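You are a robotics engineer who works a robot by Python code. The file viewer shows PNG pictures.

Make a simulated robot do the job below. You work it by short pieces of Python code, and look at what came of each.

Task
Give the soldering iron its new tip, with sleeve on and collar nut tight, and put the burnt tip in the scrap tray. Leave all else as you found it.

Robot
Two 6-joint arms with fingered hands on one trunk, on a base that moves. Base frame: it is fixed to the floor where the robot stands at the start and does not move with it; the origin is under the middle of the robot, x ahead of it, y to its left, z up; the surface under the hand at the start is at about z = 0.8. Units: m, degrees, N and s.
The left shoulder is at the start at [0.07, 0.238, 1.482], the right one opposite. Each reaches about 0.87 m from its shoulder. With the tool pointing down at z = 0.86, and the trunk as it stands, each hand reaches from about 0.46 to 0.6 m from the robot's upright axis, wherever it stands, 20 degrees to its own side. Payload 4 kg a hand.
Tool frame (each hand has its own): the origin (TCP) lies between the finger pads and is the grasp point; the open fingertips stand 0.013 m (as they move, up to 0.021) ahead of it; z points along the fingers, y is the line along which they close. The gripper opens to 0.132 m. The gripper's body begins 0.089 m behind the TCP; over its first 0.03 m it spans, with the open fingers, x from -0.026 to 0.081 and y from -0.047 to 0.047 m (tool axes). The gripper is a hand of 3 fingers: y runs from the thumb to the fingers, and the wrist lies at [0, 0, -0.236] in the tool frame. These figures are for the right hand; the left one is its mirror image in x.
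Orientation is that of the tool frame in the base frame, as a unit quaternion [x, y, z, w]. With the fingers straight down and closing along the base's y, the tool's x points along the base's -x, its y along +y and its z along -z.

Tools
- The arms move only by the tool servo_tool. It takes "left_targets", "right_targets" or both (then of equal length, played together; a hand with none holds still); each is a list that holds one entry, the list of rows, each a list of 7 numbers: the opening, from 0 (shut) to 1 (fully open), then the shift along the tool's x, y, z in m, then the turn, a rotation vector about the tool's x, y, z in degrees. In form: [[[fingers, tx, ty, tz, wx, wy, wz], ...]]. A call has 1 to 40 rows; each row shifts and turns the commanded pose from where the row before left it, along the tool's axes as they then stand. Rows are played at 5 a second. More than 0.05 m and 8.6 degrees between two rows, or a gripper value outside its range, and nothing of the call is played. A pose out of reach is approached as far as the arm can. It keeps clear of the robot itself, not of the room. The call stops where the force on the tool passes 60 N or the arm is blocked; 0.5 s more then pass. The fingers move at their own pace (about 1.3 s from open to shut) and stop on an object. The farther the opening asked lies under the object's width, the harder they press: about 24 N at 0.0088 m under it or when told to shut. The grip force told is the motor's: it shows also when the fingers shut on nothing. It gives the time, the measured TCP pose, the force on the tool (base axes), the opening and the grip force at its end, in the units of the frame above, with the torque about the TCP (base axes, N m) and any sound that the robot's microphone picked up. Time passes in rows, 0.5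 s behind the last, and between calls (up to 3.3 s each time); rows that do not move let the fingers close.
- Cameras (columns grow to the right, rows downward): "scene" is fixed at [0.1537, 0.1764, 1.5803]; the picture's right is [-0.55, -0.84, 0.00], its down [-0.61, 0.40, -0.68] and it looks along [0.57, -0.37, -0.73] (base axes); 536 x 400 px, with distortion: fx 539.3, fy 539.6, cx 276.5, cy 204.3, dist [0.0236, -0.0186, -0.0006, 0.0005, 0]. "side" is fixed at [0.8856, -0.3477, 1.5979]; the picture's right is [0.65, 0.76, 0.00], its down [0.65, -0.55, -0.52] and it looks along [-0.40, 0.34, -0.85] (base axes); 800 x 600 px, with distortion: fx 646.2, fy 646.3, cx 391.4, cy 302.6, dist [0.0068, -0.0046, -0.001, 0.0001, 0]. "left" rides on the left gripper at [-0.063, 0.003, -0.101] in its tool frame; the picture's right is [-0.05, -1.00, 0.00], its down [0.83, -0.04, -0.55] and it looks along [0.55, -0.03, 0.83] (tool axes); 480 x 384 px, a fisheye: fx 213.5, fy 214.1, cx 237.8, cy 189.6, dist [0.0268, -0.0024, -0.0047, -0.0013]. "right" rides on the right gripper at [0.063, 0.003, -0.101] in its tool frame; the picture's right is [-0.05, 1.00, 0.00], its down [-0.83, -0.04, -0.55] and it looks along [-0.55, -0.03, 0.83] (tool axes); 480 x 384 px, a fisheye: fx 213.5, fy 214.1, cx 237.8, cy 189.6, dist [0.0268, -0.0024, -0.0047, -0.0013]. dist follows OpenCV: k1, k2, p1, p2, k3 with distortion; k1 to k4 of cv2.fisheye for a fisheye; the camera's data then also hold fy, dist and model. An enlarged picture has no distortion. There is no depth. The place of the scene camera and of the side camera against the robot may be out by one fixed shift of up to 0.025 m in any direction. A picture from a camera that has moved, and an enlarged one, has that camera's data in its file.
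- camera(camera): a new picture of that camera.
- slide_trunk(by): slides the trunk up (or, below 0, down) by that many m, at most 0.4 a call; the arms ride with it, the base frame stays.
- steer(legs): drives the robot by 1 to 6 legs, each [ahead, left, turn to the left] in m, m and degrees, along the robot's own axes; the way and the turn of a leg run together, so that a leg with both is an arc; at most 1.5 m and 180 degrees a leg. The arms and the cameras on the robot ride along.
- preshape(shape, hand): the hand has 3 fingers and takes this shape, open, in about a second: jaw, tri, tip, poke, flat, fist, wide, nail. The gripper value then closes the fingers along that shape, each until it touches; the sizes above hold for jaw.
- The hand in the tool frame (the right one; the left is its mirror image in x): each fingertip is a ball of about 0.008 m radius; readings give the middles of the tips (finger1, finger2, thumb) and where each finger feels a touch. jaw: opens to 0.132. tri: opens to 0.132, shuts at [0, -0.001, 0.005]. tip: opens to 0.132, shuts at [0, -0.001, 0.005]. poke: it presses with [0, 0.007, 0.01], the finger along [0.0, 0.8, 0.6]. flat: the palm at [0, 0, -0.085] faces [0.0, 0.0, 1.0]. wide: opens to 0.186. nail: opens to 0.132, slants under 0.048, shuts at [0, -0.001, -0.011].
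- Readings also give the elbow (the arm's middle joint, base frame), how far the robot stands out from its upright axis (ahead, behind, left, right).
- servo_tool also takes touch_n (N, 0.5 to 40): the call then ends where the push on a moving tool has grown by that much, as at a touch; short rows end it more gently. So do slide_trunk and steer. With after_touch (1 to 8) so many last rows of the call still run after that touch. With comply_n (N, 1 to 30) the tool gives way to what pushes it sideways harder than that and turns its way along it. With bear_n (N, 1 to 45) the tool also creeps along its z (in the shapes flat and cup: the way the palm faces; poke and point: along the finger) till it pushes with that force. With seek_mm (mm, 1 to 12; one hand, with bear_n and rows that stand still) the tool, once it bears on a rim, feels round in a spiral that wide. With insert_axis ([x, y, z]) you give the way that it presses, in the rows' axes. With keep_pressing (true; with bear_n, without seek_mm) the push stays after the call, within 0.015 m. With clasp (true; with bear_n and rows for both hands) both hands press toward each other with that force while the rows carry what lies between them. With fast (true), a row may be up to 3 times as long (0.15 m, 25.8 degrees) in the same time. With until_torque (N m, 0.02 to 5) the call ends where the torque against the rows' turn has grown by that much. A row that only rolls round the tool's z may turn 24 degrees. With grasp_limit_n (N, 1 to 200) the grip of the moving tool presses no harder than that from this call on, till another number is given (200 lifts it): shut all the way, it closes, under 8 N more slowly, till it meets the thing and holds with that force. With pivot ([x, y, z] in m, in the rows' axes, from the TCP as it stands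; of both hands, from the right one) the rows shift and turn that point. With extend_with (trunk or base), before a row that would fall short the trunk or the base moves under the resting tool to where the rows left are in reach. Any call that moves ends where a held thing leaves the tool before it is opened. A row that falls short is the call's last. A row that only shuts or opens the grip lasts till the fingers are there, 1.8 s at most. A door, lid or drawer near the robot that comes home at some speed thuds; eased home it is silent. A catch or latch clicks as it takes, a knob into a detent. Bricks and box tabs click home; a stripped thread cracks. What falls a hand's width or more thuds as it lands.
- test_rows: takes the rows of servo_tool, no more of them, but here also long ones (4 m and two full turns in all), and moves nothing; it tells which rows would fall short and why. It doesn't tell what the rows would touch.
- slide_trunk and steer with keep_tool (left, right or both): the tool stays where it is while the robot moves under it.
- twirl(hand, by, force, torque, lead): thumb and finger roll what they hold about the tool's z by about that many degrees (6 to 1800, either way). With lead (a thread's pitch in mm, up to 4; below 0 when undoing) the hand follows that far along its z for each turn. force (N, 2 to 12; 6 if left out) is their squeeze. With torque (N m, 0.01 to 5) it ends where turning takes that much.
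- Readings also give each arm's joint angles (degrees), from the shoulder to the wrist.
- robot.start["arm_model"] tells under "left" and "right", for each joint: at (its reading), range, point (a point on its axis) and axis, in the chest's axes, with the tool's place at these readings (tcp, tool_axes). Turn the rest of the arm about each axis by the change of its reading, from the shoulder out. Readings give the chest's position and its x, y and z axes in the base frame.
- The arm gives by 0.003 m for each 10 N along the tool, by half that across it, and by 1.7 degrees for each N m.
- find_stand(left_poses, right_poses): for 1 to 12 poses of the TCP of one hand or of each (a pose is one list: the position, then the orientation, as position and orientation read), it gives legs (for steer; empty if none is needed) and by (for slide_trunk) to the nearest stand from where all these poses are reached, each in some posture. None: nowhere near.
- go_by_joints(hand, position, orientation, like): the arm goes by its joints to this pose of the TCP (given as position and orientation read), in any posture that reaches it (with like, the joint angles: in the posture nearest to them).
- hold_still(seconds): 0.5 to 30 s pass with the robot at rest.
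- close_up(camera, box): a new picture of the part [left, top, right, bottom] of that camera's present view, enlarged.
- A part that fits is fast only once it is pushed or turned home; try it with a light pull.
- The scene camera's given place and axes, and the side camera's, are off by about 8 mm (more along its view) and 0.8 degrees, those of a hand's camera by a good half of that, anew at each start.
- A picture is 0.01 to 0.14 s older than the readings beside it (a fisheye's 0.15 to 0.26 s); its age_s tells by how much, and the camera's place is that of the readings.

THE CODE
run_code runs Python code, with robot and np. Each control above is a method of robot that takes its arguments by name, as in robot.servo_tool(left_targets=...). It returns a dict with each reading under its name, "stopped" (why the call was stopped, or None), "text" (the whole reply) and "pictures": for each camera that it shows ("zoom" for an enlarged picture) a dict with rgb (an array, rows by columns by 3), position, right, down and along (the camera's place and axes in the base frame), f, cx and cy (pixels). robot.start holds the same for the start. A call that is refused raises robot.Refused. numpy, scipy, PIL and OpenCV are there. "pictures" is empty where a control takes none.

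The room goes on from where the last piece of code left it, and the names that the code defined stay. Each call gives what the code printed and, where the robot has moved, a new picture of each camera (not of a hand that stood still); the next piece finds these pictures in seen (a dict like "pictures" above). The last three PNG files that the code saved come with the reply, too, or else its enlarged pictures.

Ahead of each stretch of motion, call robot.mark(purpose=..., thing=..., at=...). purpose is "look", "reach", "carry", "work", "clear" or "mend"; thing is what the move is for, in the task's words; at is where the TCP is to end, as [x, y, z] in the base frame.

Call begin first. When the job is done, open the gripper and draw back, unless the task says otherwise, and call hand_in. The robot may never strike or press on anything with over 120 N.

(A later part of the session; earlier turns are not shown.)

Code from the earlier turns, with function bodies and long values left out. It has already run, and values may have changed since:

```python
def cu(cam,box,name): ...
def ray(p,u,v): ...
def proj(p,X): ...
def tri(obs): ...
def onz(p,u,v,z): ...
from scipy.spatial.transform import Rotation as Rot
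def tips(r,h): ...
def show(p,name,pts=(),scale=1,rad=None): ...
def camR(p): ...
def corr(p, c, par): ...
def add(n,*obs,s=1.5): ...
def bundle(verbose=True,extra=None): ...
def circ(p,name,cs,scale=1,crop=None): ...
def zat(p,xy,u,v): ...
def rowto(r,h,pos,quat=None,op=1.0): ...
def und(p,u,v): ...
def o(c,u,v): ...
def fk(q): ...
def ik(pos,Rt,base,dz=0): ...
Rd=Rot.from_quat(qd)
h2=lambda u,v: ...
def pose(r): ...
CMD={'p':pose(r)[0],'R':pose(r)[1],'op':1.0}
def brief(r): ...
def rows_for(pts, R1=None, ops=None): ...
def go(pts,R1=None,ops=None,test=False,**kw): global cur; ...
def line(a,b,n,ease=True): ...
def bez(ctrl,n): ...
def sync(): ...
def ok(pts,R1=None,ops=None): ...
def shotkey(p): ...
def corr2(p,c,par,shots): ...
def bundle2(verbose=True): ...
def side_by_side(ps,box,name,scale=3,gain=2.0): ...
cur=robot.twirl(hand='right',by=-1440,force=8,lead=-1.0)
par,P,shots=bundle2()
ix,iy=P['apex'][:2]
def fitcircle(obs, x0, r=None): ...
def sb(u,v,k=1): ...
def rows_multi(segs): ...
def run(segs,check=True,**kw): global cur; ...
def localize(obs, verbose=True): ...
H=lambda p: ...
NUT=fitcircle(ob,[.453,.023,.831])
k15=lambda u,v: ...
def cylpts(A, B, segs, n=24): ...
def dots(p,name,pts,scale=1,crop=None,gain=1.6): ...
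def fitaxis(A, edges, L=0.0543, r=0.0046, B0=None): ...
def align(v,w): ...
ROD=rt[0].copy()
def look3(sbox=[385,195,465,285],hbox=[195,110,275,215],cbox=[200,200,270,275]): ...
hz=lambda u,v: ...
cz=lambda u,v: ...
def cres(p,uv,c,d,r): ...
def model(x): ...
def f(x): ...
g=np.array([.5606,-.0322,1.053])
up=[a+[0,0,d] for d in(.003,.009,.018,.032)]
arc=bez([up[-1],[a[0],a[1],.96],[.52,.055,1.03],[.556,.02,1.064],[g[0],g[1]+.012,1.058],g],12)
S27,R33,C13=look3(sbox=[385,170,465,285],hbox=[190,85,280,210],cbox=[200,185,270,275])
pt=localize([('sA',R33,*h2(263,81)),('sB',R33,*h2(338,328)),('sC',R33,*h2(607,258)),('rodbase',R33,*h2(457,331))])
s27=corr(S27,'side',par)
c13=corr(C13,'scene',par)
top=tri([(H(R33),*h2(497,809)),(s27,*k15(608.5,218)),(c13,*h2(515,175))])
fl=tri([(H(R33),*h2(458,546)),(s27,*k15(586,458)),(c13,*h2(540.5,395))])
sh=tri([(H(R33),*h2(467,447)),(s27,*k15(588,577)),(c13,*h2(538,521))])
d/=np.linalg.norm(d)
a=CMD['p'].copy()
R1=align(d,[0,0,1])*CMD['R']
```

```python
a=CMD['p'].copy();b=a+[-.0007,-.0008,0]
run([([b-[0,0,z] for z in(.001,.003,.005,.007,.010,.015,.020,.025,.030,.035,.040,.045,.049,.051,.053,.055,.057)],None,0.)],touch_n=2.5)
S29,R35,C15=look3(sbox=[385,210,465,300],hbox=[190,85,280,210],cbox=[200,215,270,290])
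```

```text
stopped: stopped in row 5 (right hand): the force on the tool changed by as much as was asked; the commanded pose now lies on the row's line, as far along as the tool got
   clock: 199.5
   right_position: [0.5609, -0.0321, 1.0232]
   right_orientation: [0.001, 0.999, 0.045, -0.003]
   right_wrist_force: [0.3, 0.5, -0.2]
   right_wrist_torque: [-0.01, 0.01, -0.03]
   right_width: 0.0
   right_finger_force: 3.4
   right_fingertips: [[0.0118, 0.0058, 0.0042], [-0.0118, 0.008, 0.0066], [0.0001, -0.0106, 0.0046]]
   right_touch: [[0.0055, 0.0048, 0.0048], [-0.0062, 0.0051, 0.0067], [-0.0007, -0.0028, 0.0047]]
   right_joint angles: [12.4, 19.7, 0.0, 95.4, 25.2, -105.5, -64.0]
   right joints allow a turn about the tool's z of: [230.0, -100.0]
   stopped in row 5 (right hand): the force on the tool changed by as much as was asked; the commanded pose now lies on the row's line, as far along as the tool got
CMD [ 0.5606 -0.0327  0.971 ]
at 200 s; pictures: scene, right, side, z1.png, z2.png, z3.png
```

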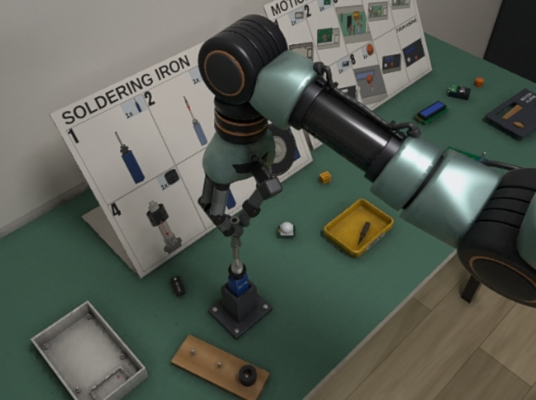

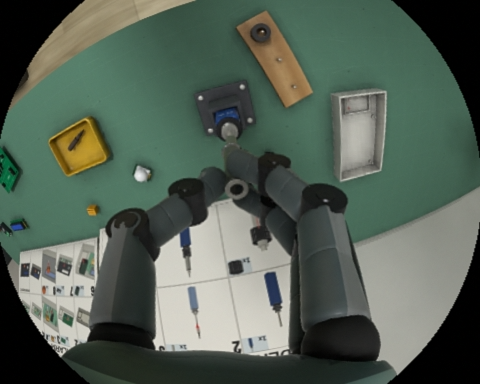

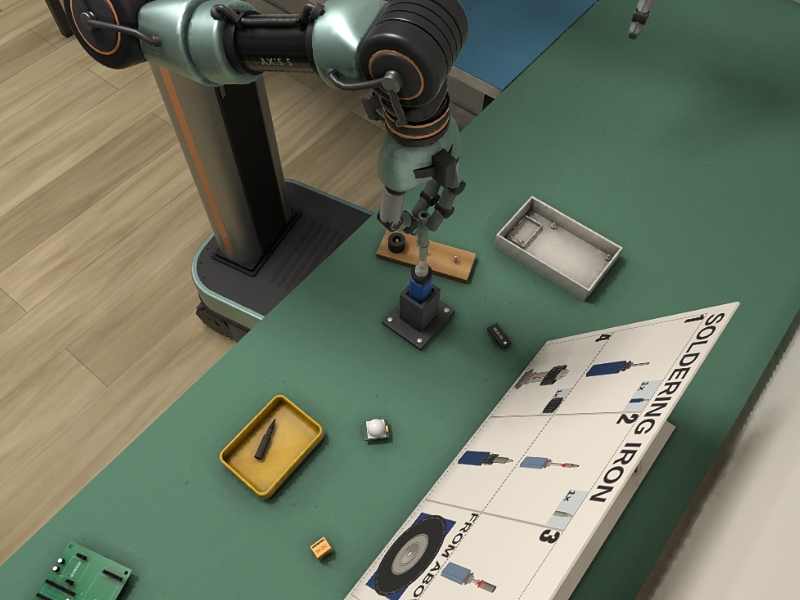

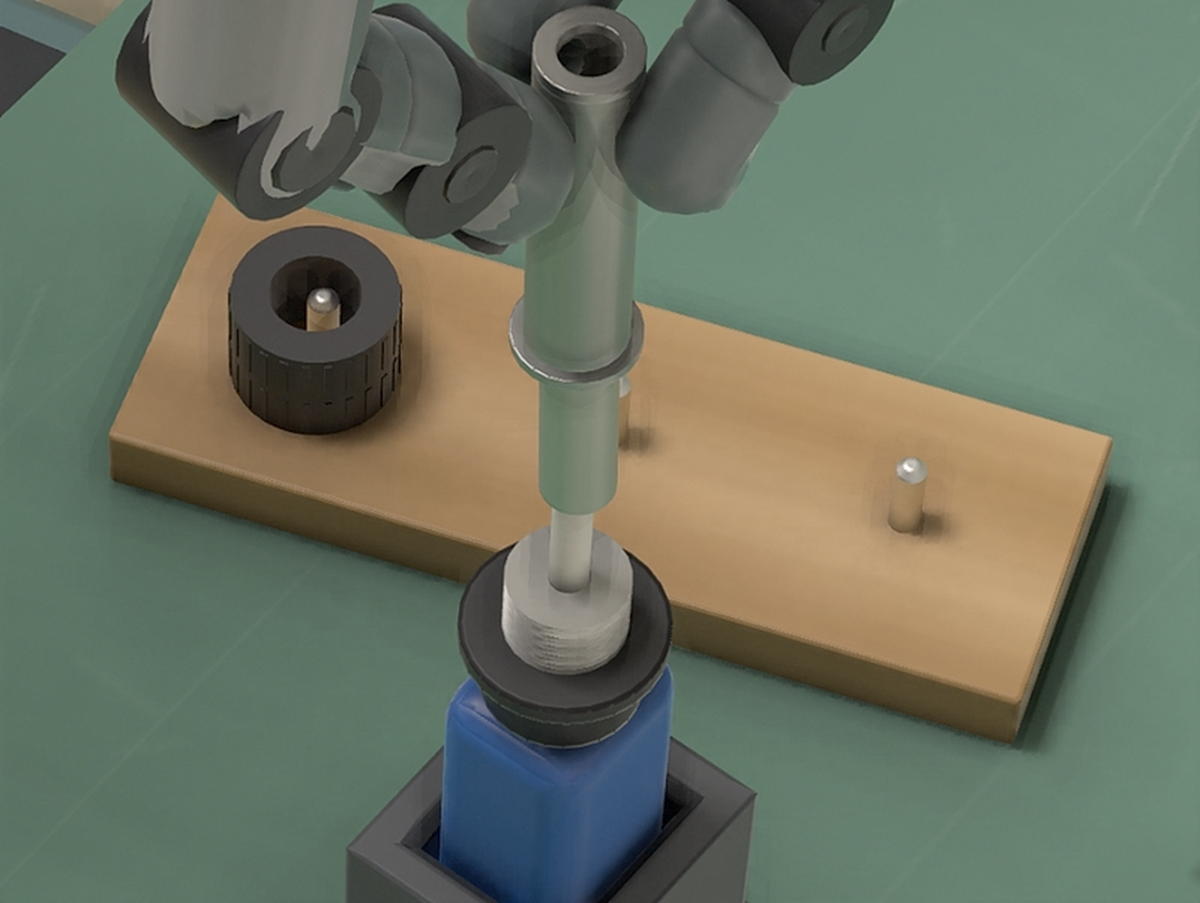

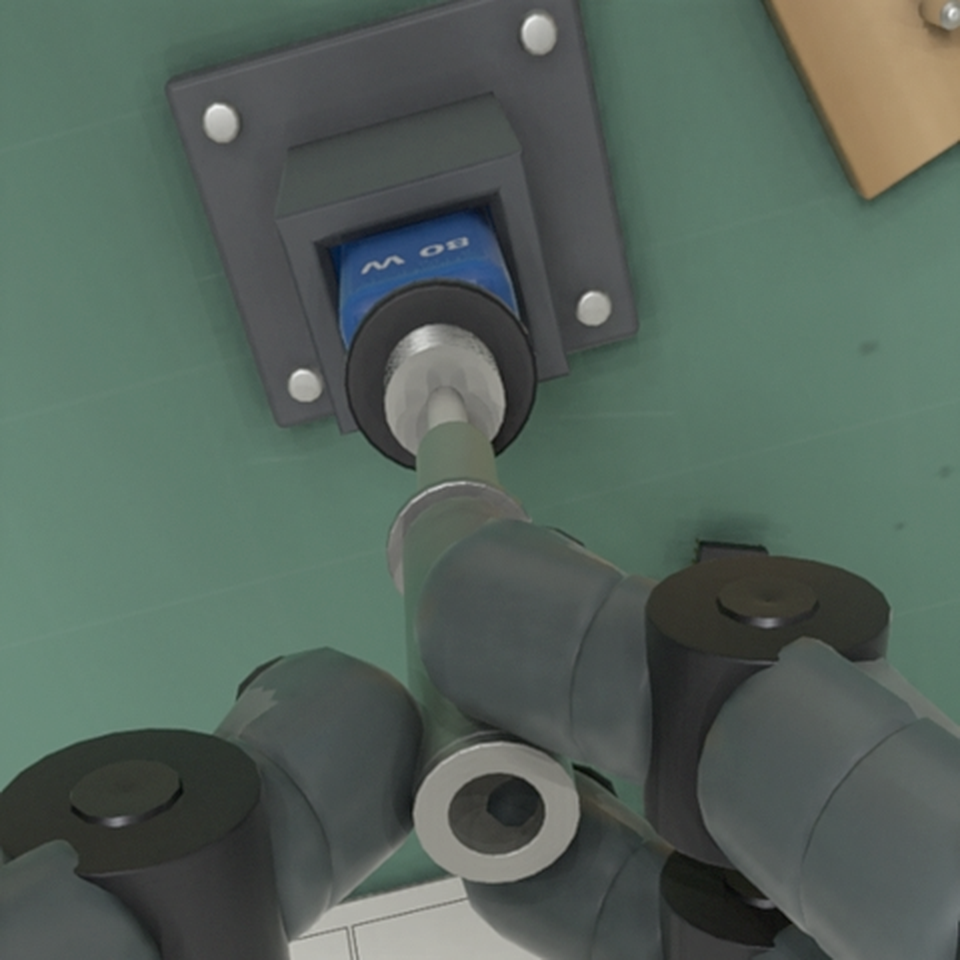

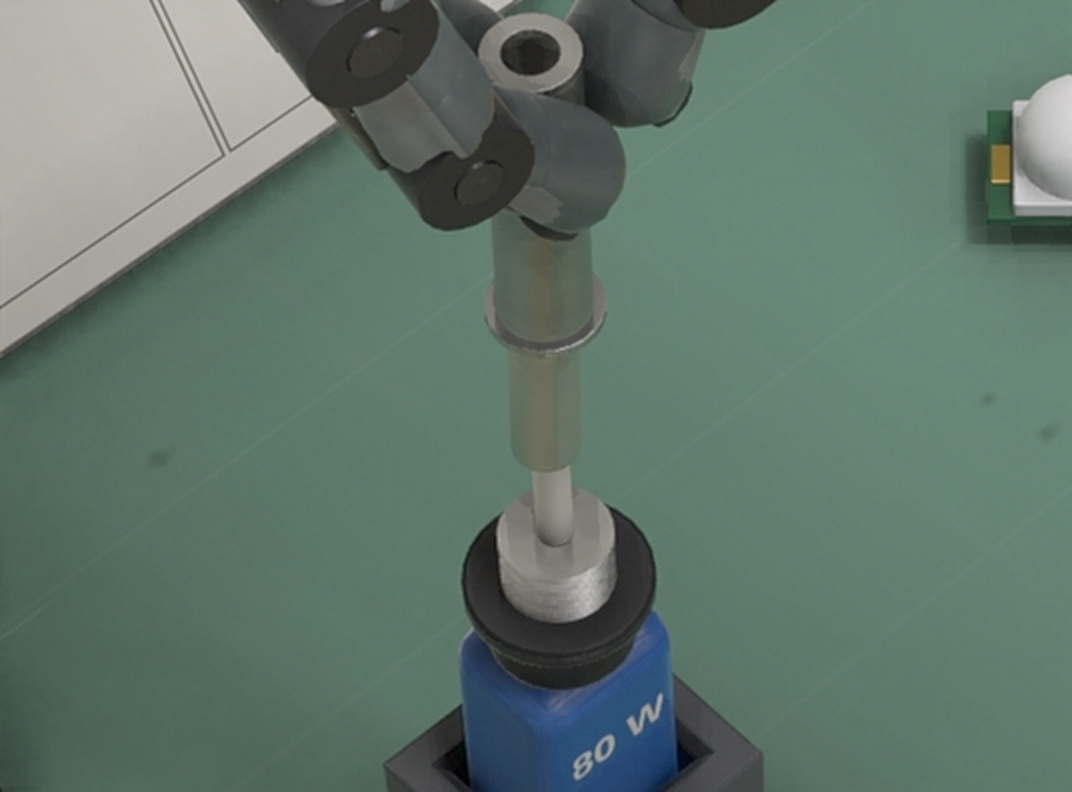

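```python
print(cur['right_position'],cur['clock'],CMD['p'])
pt=localize([('sA',R35,*h2(220,122)),('sD',R35,*h2(538,33)),('sB',R35,*h2(305,385)),('sC',R35,*h2(593,308)),('rodbase',R35,*h2(445,404))]);print(pt)
s29=corr(S29,'side',par);c15=corr(C15,'scene',par)
top=tri([(H(R35),*h2(497,812)),(s29,*k15(589,50)),(c15,*h2(530,52))]);print('top',top)
fl=tri([(H(R35),*h2(461,552)),(s29,*k15(577,328)),(c15,*h2(545.5,307))]);print('flange',fl)
tb=tri([(H(R35),*h2(455,458)),(s29,*k15(577.5,484)),(c15,*h2(546,444))]);print('tip bottom',tb)
rb2=tri([(H(R35),*h2(445,404)),(s29,*k15(569,575)),(c15,*h2(554.5,532))]);print('rod base',rb2)
print('earlier tip shoulder',sh[0],'rod top',ROD)
S30=cu('side',[405,228,442,278],'z1');C16=cu('scene',[220,232,254,272],'z3');R36=cu('right',[212,122,252,166],'z2')
for p,n,k_ in((S30,'z1',1.3),(R36,'z2',1.6),(C16,'z3',1.8)): dots(p,n,[],k_,gain=1.3)
```

```text
[0.5609, -0.0321, 1.0232] 199.5 [ 0.5606 -0.0327  0.971 ]
shot [-0.35   -0.5001  0.0694] [-0.1129  0.1208 -0.015 ] res [-0.  -0.4 -0.3 -0.1 -0.6 -0.2 -0.1 -0.2  0.4  0.5]
[ 0.5606 -0.0326  1.0233]
top (array([ 0.562 , -0.0294,  1.0295]), [0.6, 0.3, 0.5])
flange (array([ 0.5625, -0.0291,  0.9783]), [0.6, 0.2, 0.5])
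tip bottom (array([ 0.5636, -0.0283,  0.9475]), [0.3, 0.2, 0.2])
rod base (array([ 0.5633, -0.0284,  0.9277]), [0.3, 0.2, 0.2])
earlier tip shoulder [ 0.5633 -0.0286  0.9771] rod top [ 0.5638 -0.0285  0.9732]
at 200 s; pictures: z1.png, z2.png, z3.png
```

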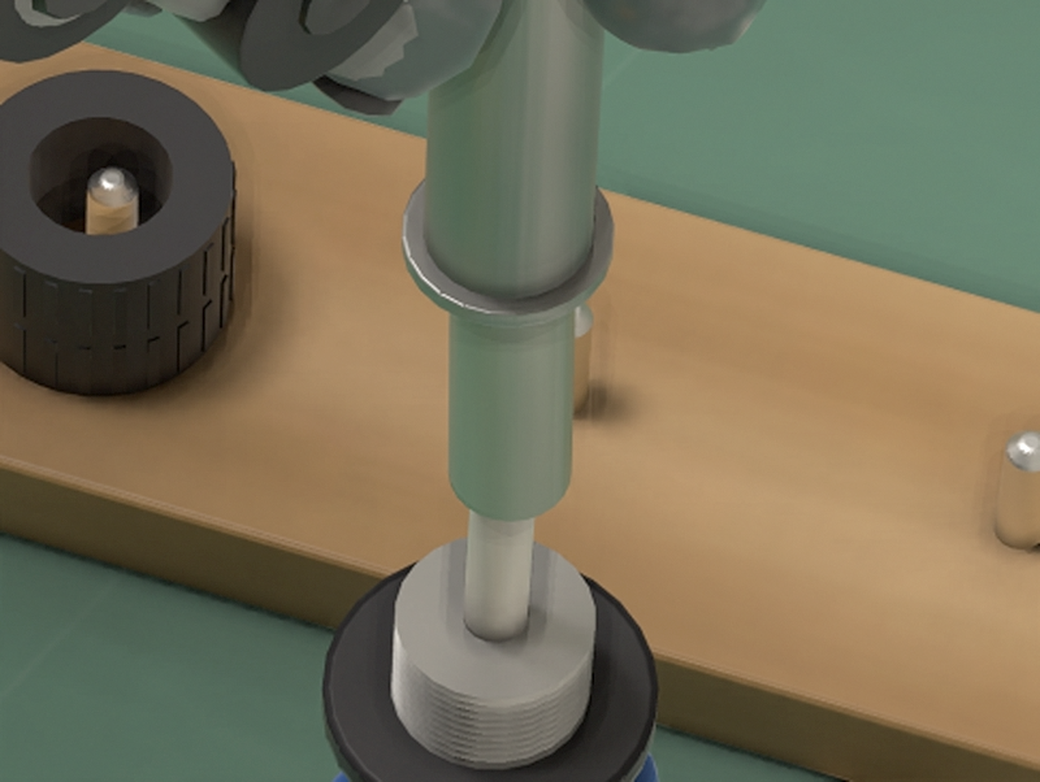

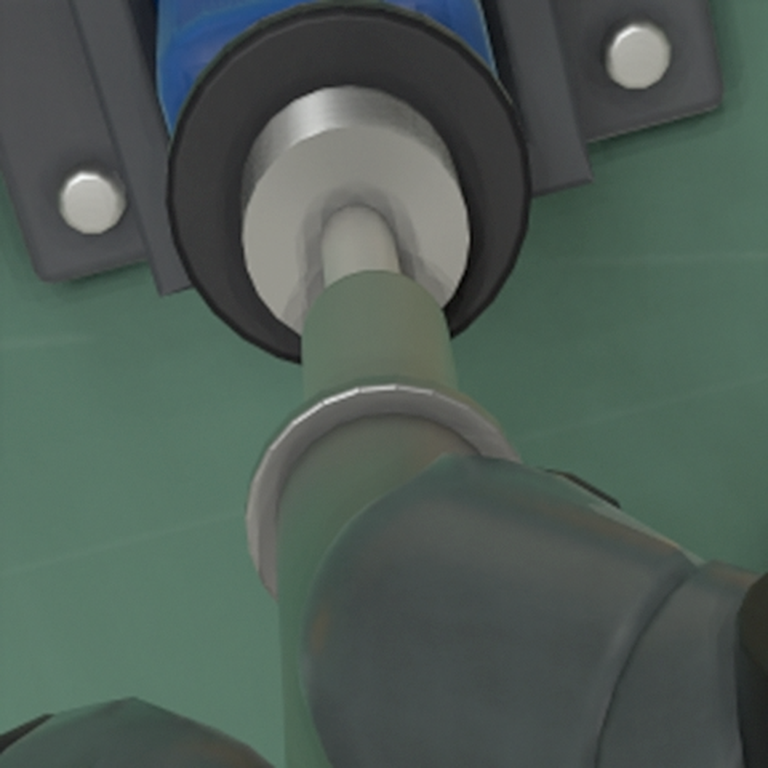

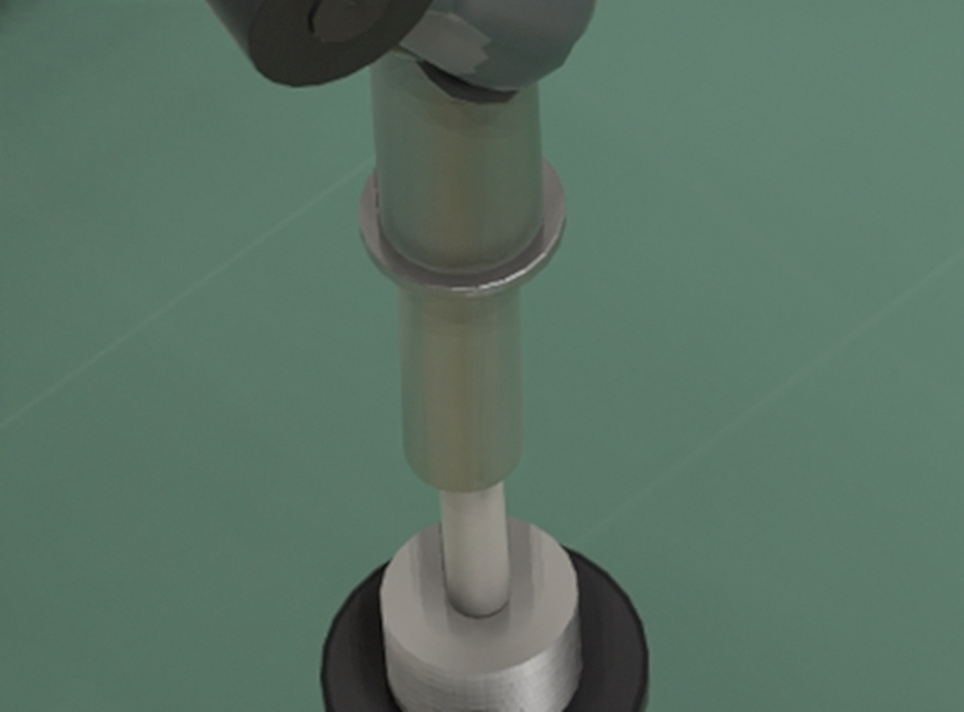

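```python
CMD['p']=np.array([0.5606,-0.0327,1.0228]);a=CMD['p'].copy();b=a+[.0006,.00045,0]
robot.mark(purpose='work',thing='sleeve',at=[float(b[0]),float(b[1]),0.974])
run([([b+[0,0,.0003]]+[b-[0,0,z] for z in(.0005,.0015,.003,.005,.009,.014,.019,.024,.029,.034,.039,.044,.047,.049,.051,.053)],None,0.)],touch_n=3)
S31,R37,C17=look3(sbox=[385,210,465,300],hbox=[190,85,280,210],cbox=[200,215,270,290])
```

```text
stopped: stopped in row 17 (right hand): the force on the tool changed by as much as was asked; the commanded pose now lies on the row's line, as far along as the tool got
   clock: 203.8
   right_position: [0.5599, -0.0305, 0.9733]
   right_orientation: [0.001, 0.999, 0.045, -0.003]
   right_wrist_force: [0.0, -0.4, 0.5]
   right_wrist_torque: [0.01, 0.0, 0.02]
   right_width: 0.001
   right_finger_force: 4.3
   right_fingertips: [[0.0118, 0.0058, 0.0042], [-0.0122, 0.0083, 0.0045], [0.0001, -0.0106, 0.0046]]
   right_touch: [[0.0047, 0.0045, 0.0037], [-0.0069, 0.0054, 0.0048], [-0.0003, -0.0038, 0.0041]]
   right_joint angles: [11.2, 17.3, 0.0, 88.2, 22.1, -97.7, -67.1]
   right joints allow a turn about the tool's z of: [240.0, -100.0]
   stopped in row 17 (right hand): the force on the tool changed by as much as was asked; the commanded pose now lies on the row's line, as far along as the tool got
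CMD [ 0.5612 -0.0323  0.9698]
at 204 s; pictures: scene, right, side, z1.png, z2.png, z3.png
```

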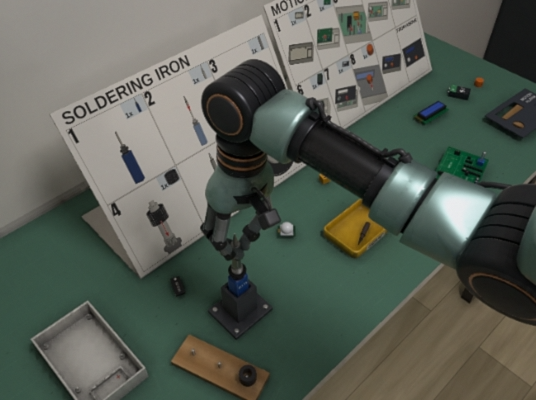

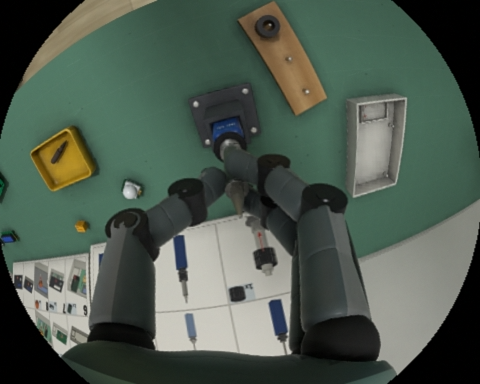

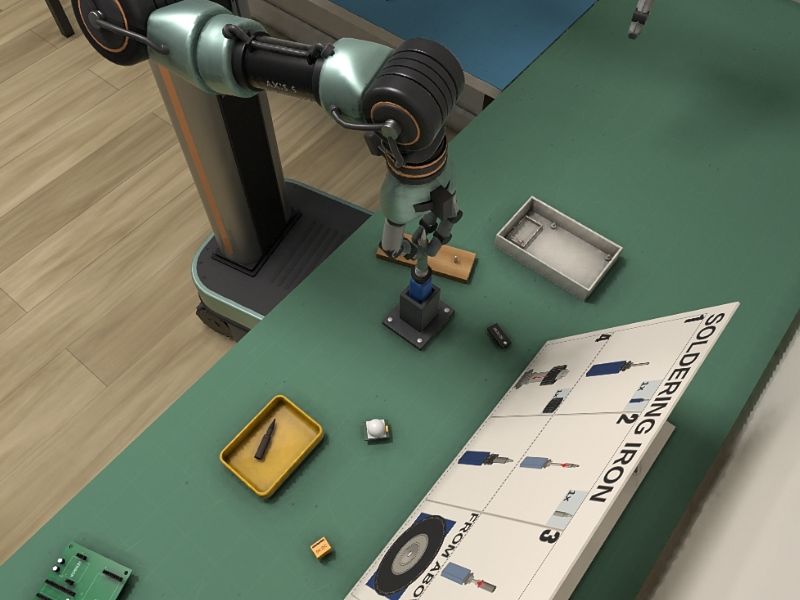

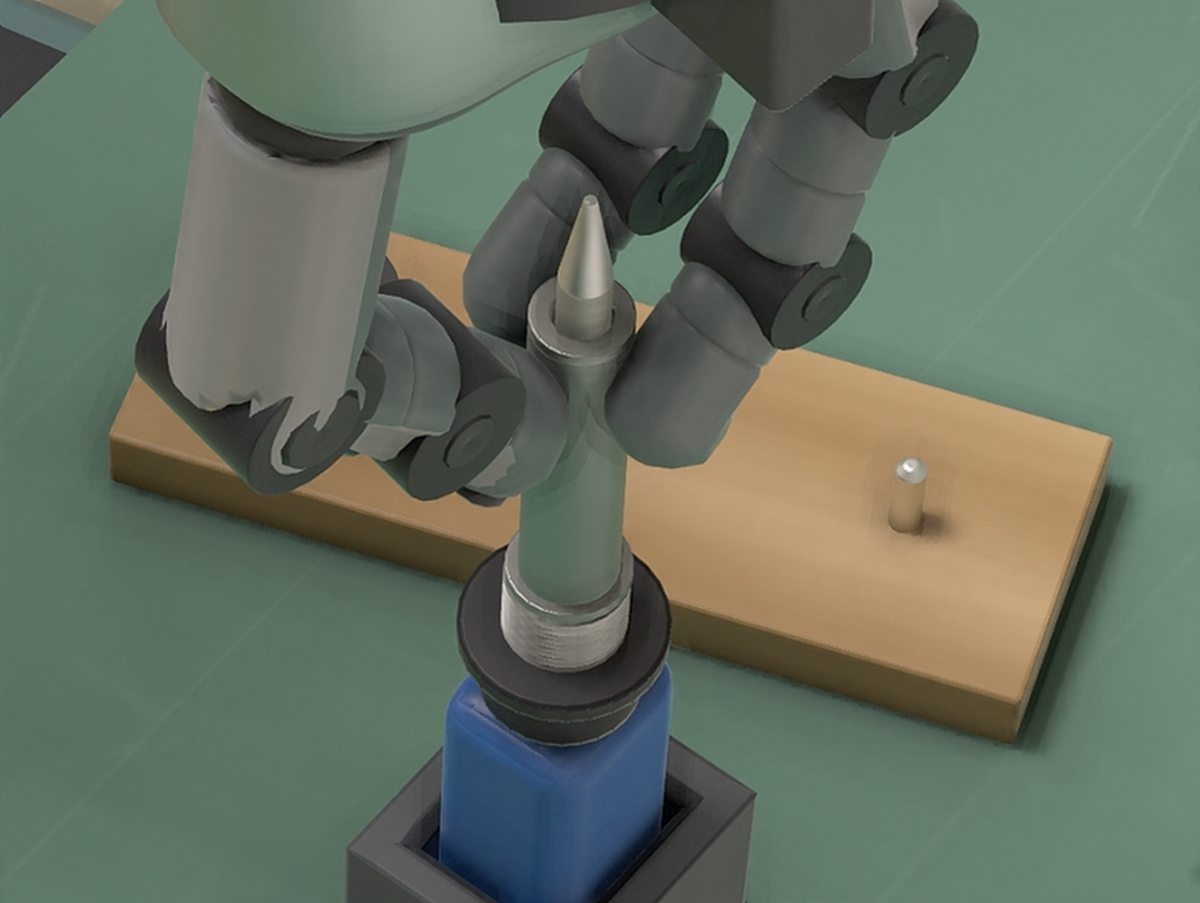

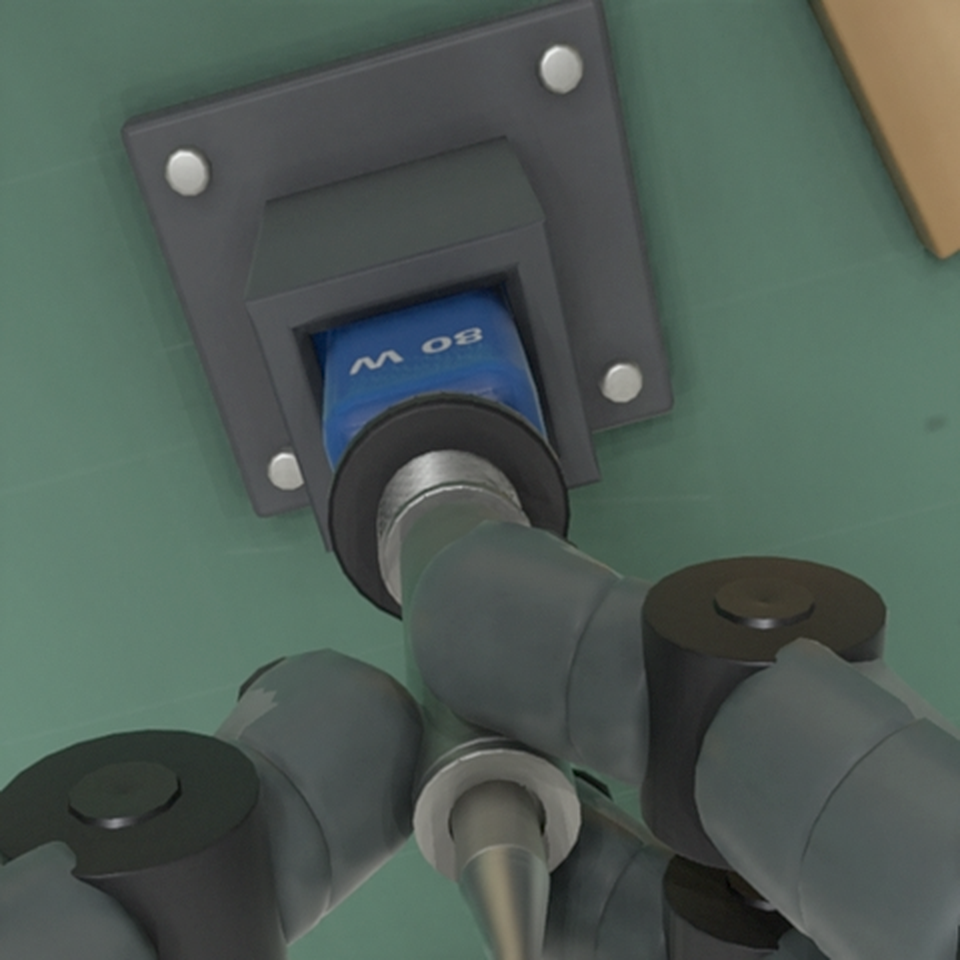

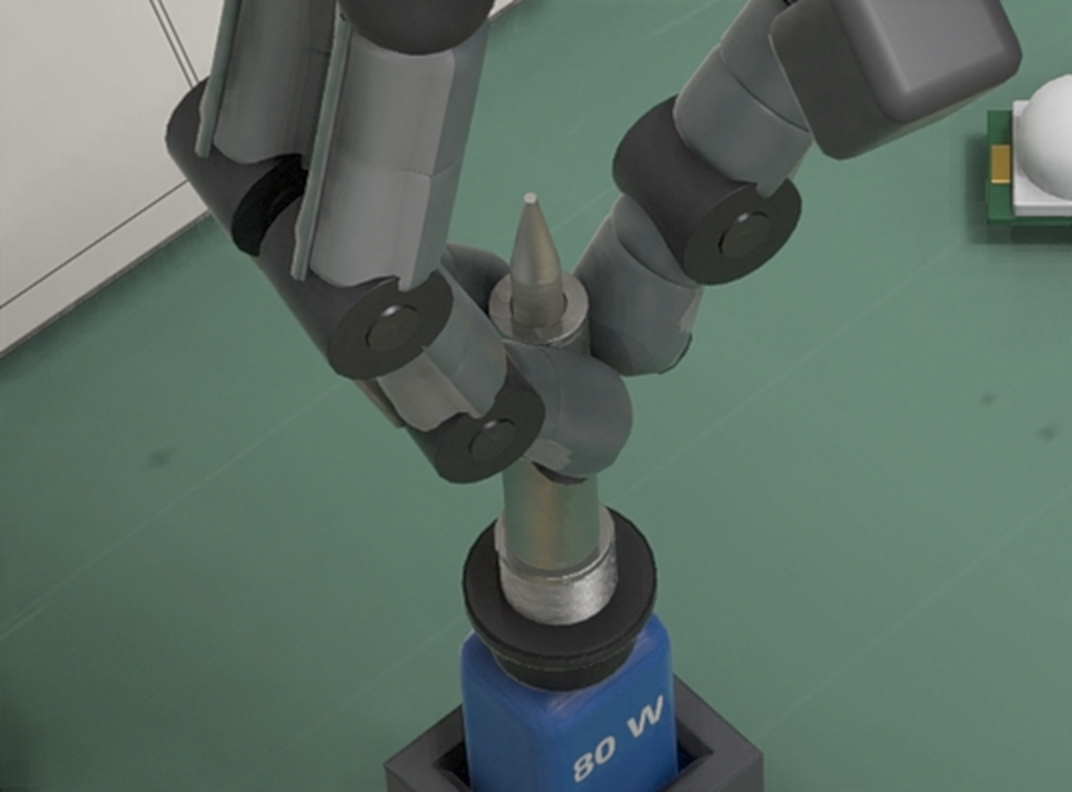

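```python
print('sleeve top',tri([(corr(S31,'side',par),*k15(582,316)),(corr(C17,'scene',par),*h2(538.5,307))]),'apex',tri([(corr(S31,'side',par),*k15(590,200)),(corr(C17,'scene',par),*h2(530,199))]))
CMD['p']=np.array([0.5606,-0.0315,0.9725]);a=CMD['p'].copy()
robot.mark(purpose='clear',thing='sleeve',at=[0.522,-0.028,0.975])
run([([a],None,.24),([a+[-.008,.001,.001],a+[-.022,.002,.002],a+[-.039,.004,.002]],None,.26)])
g=np.array([NUT[0][0]+.0015,NUT[0][1]-.001,.830])
robot.mark(purpose='reach',thing='collar nut',at=list(map(float,g)))
arc=bez([CMD['p'],[.48,-.022,.972],[g[0],g[1],.95],[g[0],g[1],.895],[g[0],g[1],.858]],8)
print(np.array(arc))
run([(arc,Rd,.28),([g+[0,0,.013],g+[0,0,.004],g],None,[.28,.27,.25])])
S32=cu('side',[365,200,455,290],'z1')
R38=cu('right',[170,100,300,230],'z2');show(corr(R38,'right',par),'z2',list(P.values())+[NUT[0][:3]],2)
```

```text
sleeve top (array([ 0.5618, -0.0278,  0.9791]), [0.1, 0.1]) apex (array([ 0.5618, -0.0277,  1.0012]), [0.1, 0.1])
stopped: None
   clock: 206.1
   right_position: [0.5238, -0.0287, 0.9752]
   right_orientation: [0.002, 0.999, 0.045, -0.003]
   right_wrist_force: [0.0, 0.8, 0.3]
   right_wrist_torque: [-0.01, 0.01, -0.02]
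   right_width: 0.0352
   right_finger_force: 0.0
   right_fingertips: [[0.0123, 0.0246, 0.0047], [-0.0125, 0.0259, 0.0055], [0.0009, -0.0261, 0.0039]]
   right_joint angles: [4.8, 16.5, 0.0, 96.8, 21.6, -99.3, -64.4]
   right joints allow a turn about the tool's z of: [230.0, -100.0]
CMD [ 0.5216 -0.0275  0.9745]
[[ 0.5026 -0.0218  0.9713]
 [ 0.4871 -0.0124  0.9641]
 [ 0.4752 -0.002   0.9527]
 [ 0.4667  0.0074  0.9375]
 [ 0.4612  0.0146  0.9192]
 [ 0.4582  0.019   0.8988]
 [ 0.457   0.0209  0.8778]
 [ 0.4568  0.0212  0.858 ]]
stopped: None
   clock: 208.7
   right_position: [0.4568, 0.0223, 0.8302]
   right_orientation: [-0.001, 1.0, 0.002, 0.001]
   right_wrist_force: [0.4, -0.6, -0.1]
   right_wrist_torque: [-0.05, 0.01, -0.01]
   right_width: 0.0344
   right_finger_force: 0.0
   right_fingertips: [[0.0123, 0.0246, 0.0047], [-0.012, 0.0242, 0.0058], [0.0001, -0.0242, 0.0044]]
   right_joint angles: [0.5, -0.1, 0.0, 77.8, 0.0, -78.0, -67.3]
   right joints allow a turn about the tool's z of: [240.0, -100.0]
CMD [0.4568 0.0212 0.83  ]
at 209 s; pictures: scene, right, side, z1.png, z2.png
```

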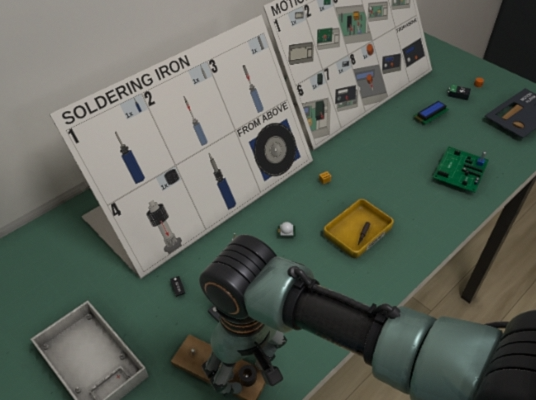

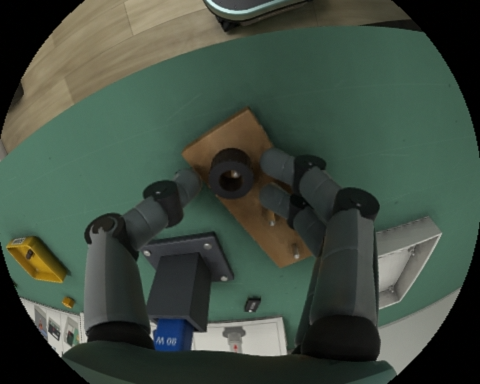

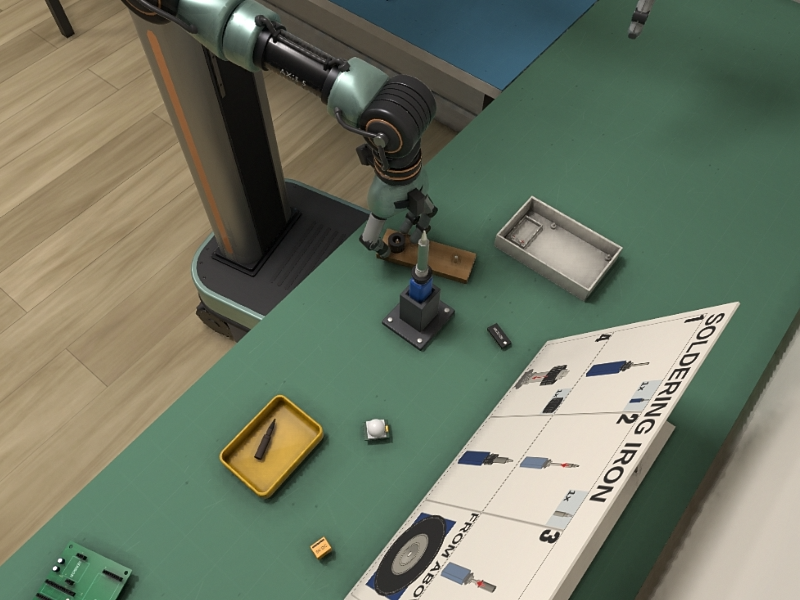

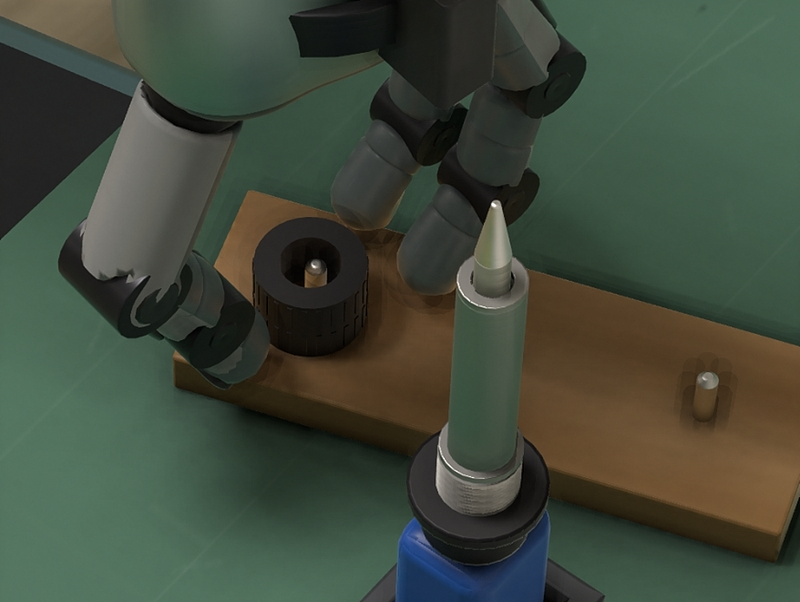

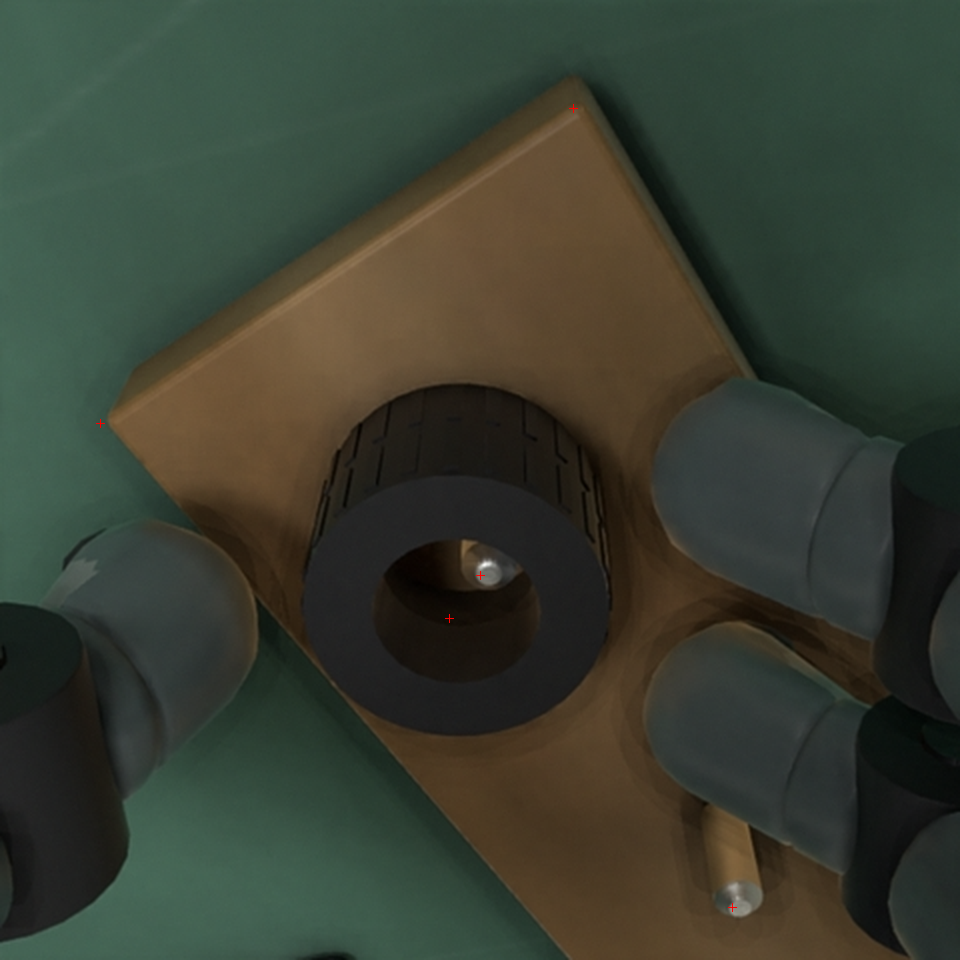

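```python
pt=localize([('peg3',R38,*h2(488,570)),('peg2',R38,*h2(738,903)),('b2',R38,*h2(108,420)),('b1',R38,*h2(582,106))]);print(pt)
s32=corr(S32,'side',par)
ob=[(H(R38),*h2(*uv)) for uv in[(304,610),(345,515),(457,477),(570,518),(609,612),(565,698),(457,735),(348,697)]]+[(s32,*uv) for uv in[(252,261),(310,217),(368,263),(310,308)]]
N2=fitcircle(ob,[.455,.022,.831]);print(N2)
R=Rot.from_rotvec(shots[shotkey(R38)][3:])*pose(cur)[1];print('nut top in tool',R.inv().apply(N2[0][:3]-pt))
print('apex now',zat(s32,[ix,iy],495,204),'sleeve top',zat(s32,[ix,iy],492,282))
```

```text
shot [ 0.1388 -0.6135  0.437 ] [ 0.0099 -0.0054  0.0117] res [ 0.   0.5  0.   0.3  0.2 -0.3 -0.4 -0.3]
[0.4569 0.0217 0.8306]
(array([0.4551, 0.0222, 0.832 , 0.0125]), array([-0.06, -0.07, -0.17,  0.14,  0.01, -0.04, -0.08,  0.08,  0.28, -0.11,  0.12, -0.08]))
nut top in tool [ 0.0019  0.0005 -0.0014]
apex now (np.float64(1.0022598041328017), np.float64(0.00017104517302701937)) sleeve top (np.float64(0.9800626757913653), np.float64(0.00017542559568156532))
at 209 s; pictures: none, as the robot has not moved
```

```python
a=CMD['p'].copy();b=a+[-.0016,0,0]
run([([b],None,.2),([b],None,0.)],grasp_limit_n=7)
R39=cu('right',[170,100,300,230],'z2');show(corr(R39,'right',par),'z2',list(P.values()),2)
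S33=cu('side',[365,200,455,290],'z1')
```

```text
stopped: None
   clock: 210.0
   right_position: [0.4573, 0.0217, 0.83]
   right_orientation: [-0.001, 1.0, 0.003, 0.001]
   right_wrist_force: [-0.4, -0.4, 0.5]
   right_wrist_torque: [0.03, 0.03, 0.04]
   right_width: 0.0174
   right_finger_force: 3.1
   right_fingertips: [[0.012, 0.0174, 0.0048], [-0.0115, 0.0131, 0.0054], [0.0001, -0.0203, 0.0046]]
   right_touch: [[0.0077, 0.0107, 0.0054], [-0.0069, 0.0069, 0.0048], [0.0008, -0.0117, 0.0045]]
   right_joint angles: [0.4, -0.2, 0.0, 77.8, 0.0, -77.9, -67.3]
   right joints allow a turn about the tool's z of: [240.0, -100.0]
CMD [0.4552 0.0212 0.83  ]
at 210 s; pictures: scene, right, side, z2.png, z1.png
```

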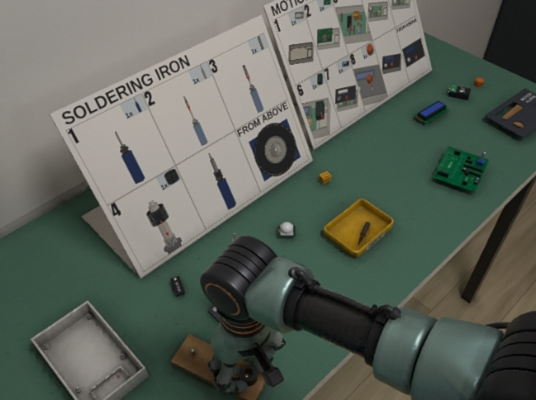

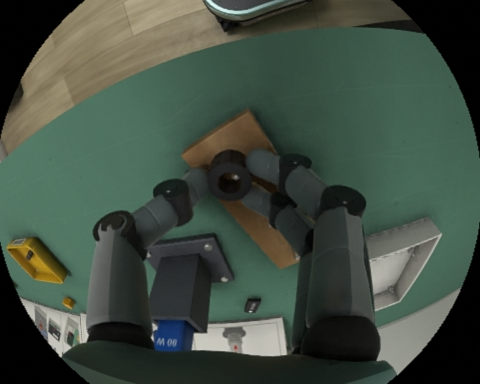

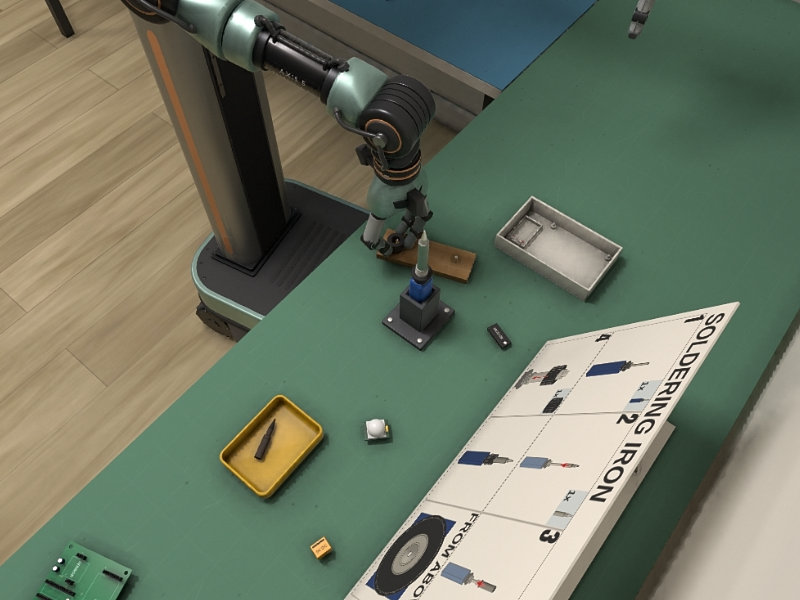

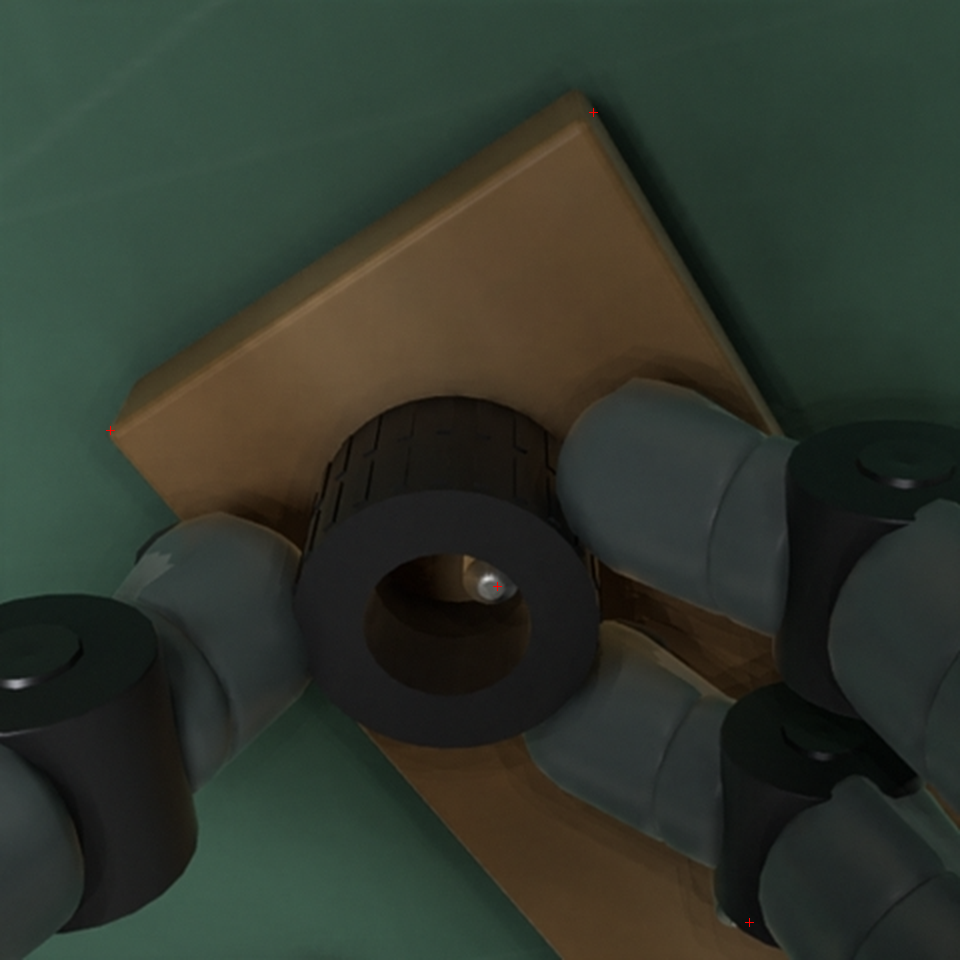

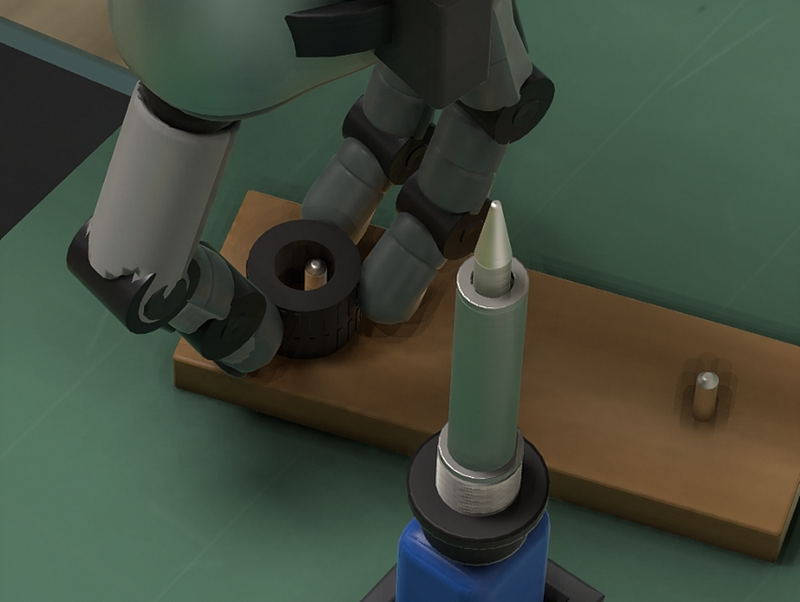

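```python
CMD['p']=np.array([0.4556,0.0215,0.830]);a=CMD['p'].copy()
g=np.array([.5636,-.0278,1.024])
robot.mark(purpose='carry',thing='collar nut',at=[float(g[0]),float(g[1]),0.94])
up=[a+[0,0,d] for d in(.003,.009,.018,.032)]
arc=bez([up[-1],[a[0],a[1],.94],[.475,.012,1.01],[.53,-.015,1.04],[g[0]-.004,g[1]+.002,1.034],g],12)
print(np.array(arc))
run([(up,None,0.),(arc,None,0.),([g-[0,0,.008],g-[0,0,.015],g-[0,0,.020]],None,0.)],grasp_limit_n=7)
S34,R40,C18=look3(sbox=[385,200,465,290],hbox=[185,90,285,215],cbox=[200,205,270,285])
```

```text
[[ 0.457   0.0208  0.8938]
 [ 0.4615  0.0186  0.9234]
 [ 0.4689  0.015   0.9502]
 [ 0.479   0.0102  0.9734]
 [ 0.4911  0.0045  0.9928]
 [ 0.5045 -0.0018  1.008 ]
 [ 0.5184 -0.0082  1.0191]
 [ 0.5317 -0.0141  1.0261]
 [ 0.5437 -0.0194  1.0296]
 [ 0.5534 -0.0235  1.0298]
 [ 0.5602 -0.0263  1.0277]
 [ 0.5636 -0.0278  1.024 ]]
stopped: None
   clock: 214.3
   right_position: [0.5649, -0.0283, 1.0044]
   right_orientation: [-0.001, 1.0, 0.003, 0.001]
   right_wrist_force: [-0.5, 0.2, 0.1]
   right_wrist_torque: [0.0, -0.02, 0.01]
   right_width: 0.0161
   right_finger_force: 7.2
   right_fingertips: [[0.0111, 0.0161, 0.0051], [-0.0115, 0.0131, 0.0054], [0.0001, -0.0179, 0.0039]]
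   right_touch: [[0.007, 0.0119, 0.0051], [-0.0078, 0.007, 0.0045], [0.0013, -0.0113, 0.0038]]
   right_joint angles: [13.8, 14.7, 0.0, 91.5, 15.0, -104.9, -66.9]
   right joints allow a turn about the tool's z of: [240.0, -100.0]
CMD [ 0.5636 -0.0278  1.004 ]
at 214 s; pictures: scene, right, side, z1.png, z2.png, z3.png
```

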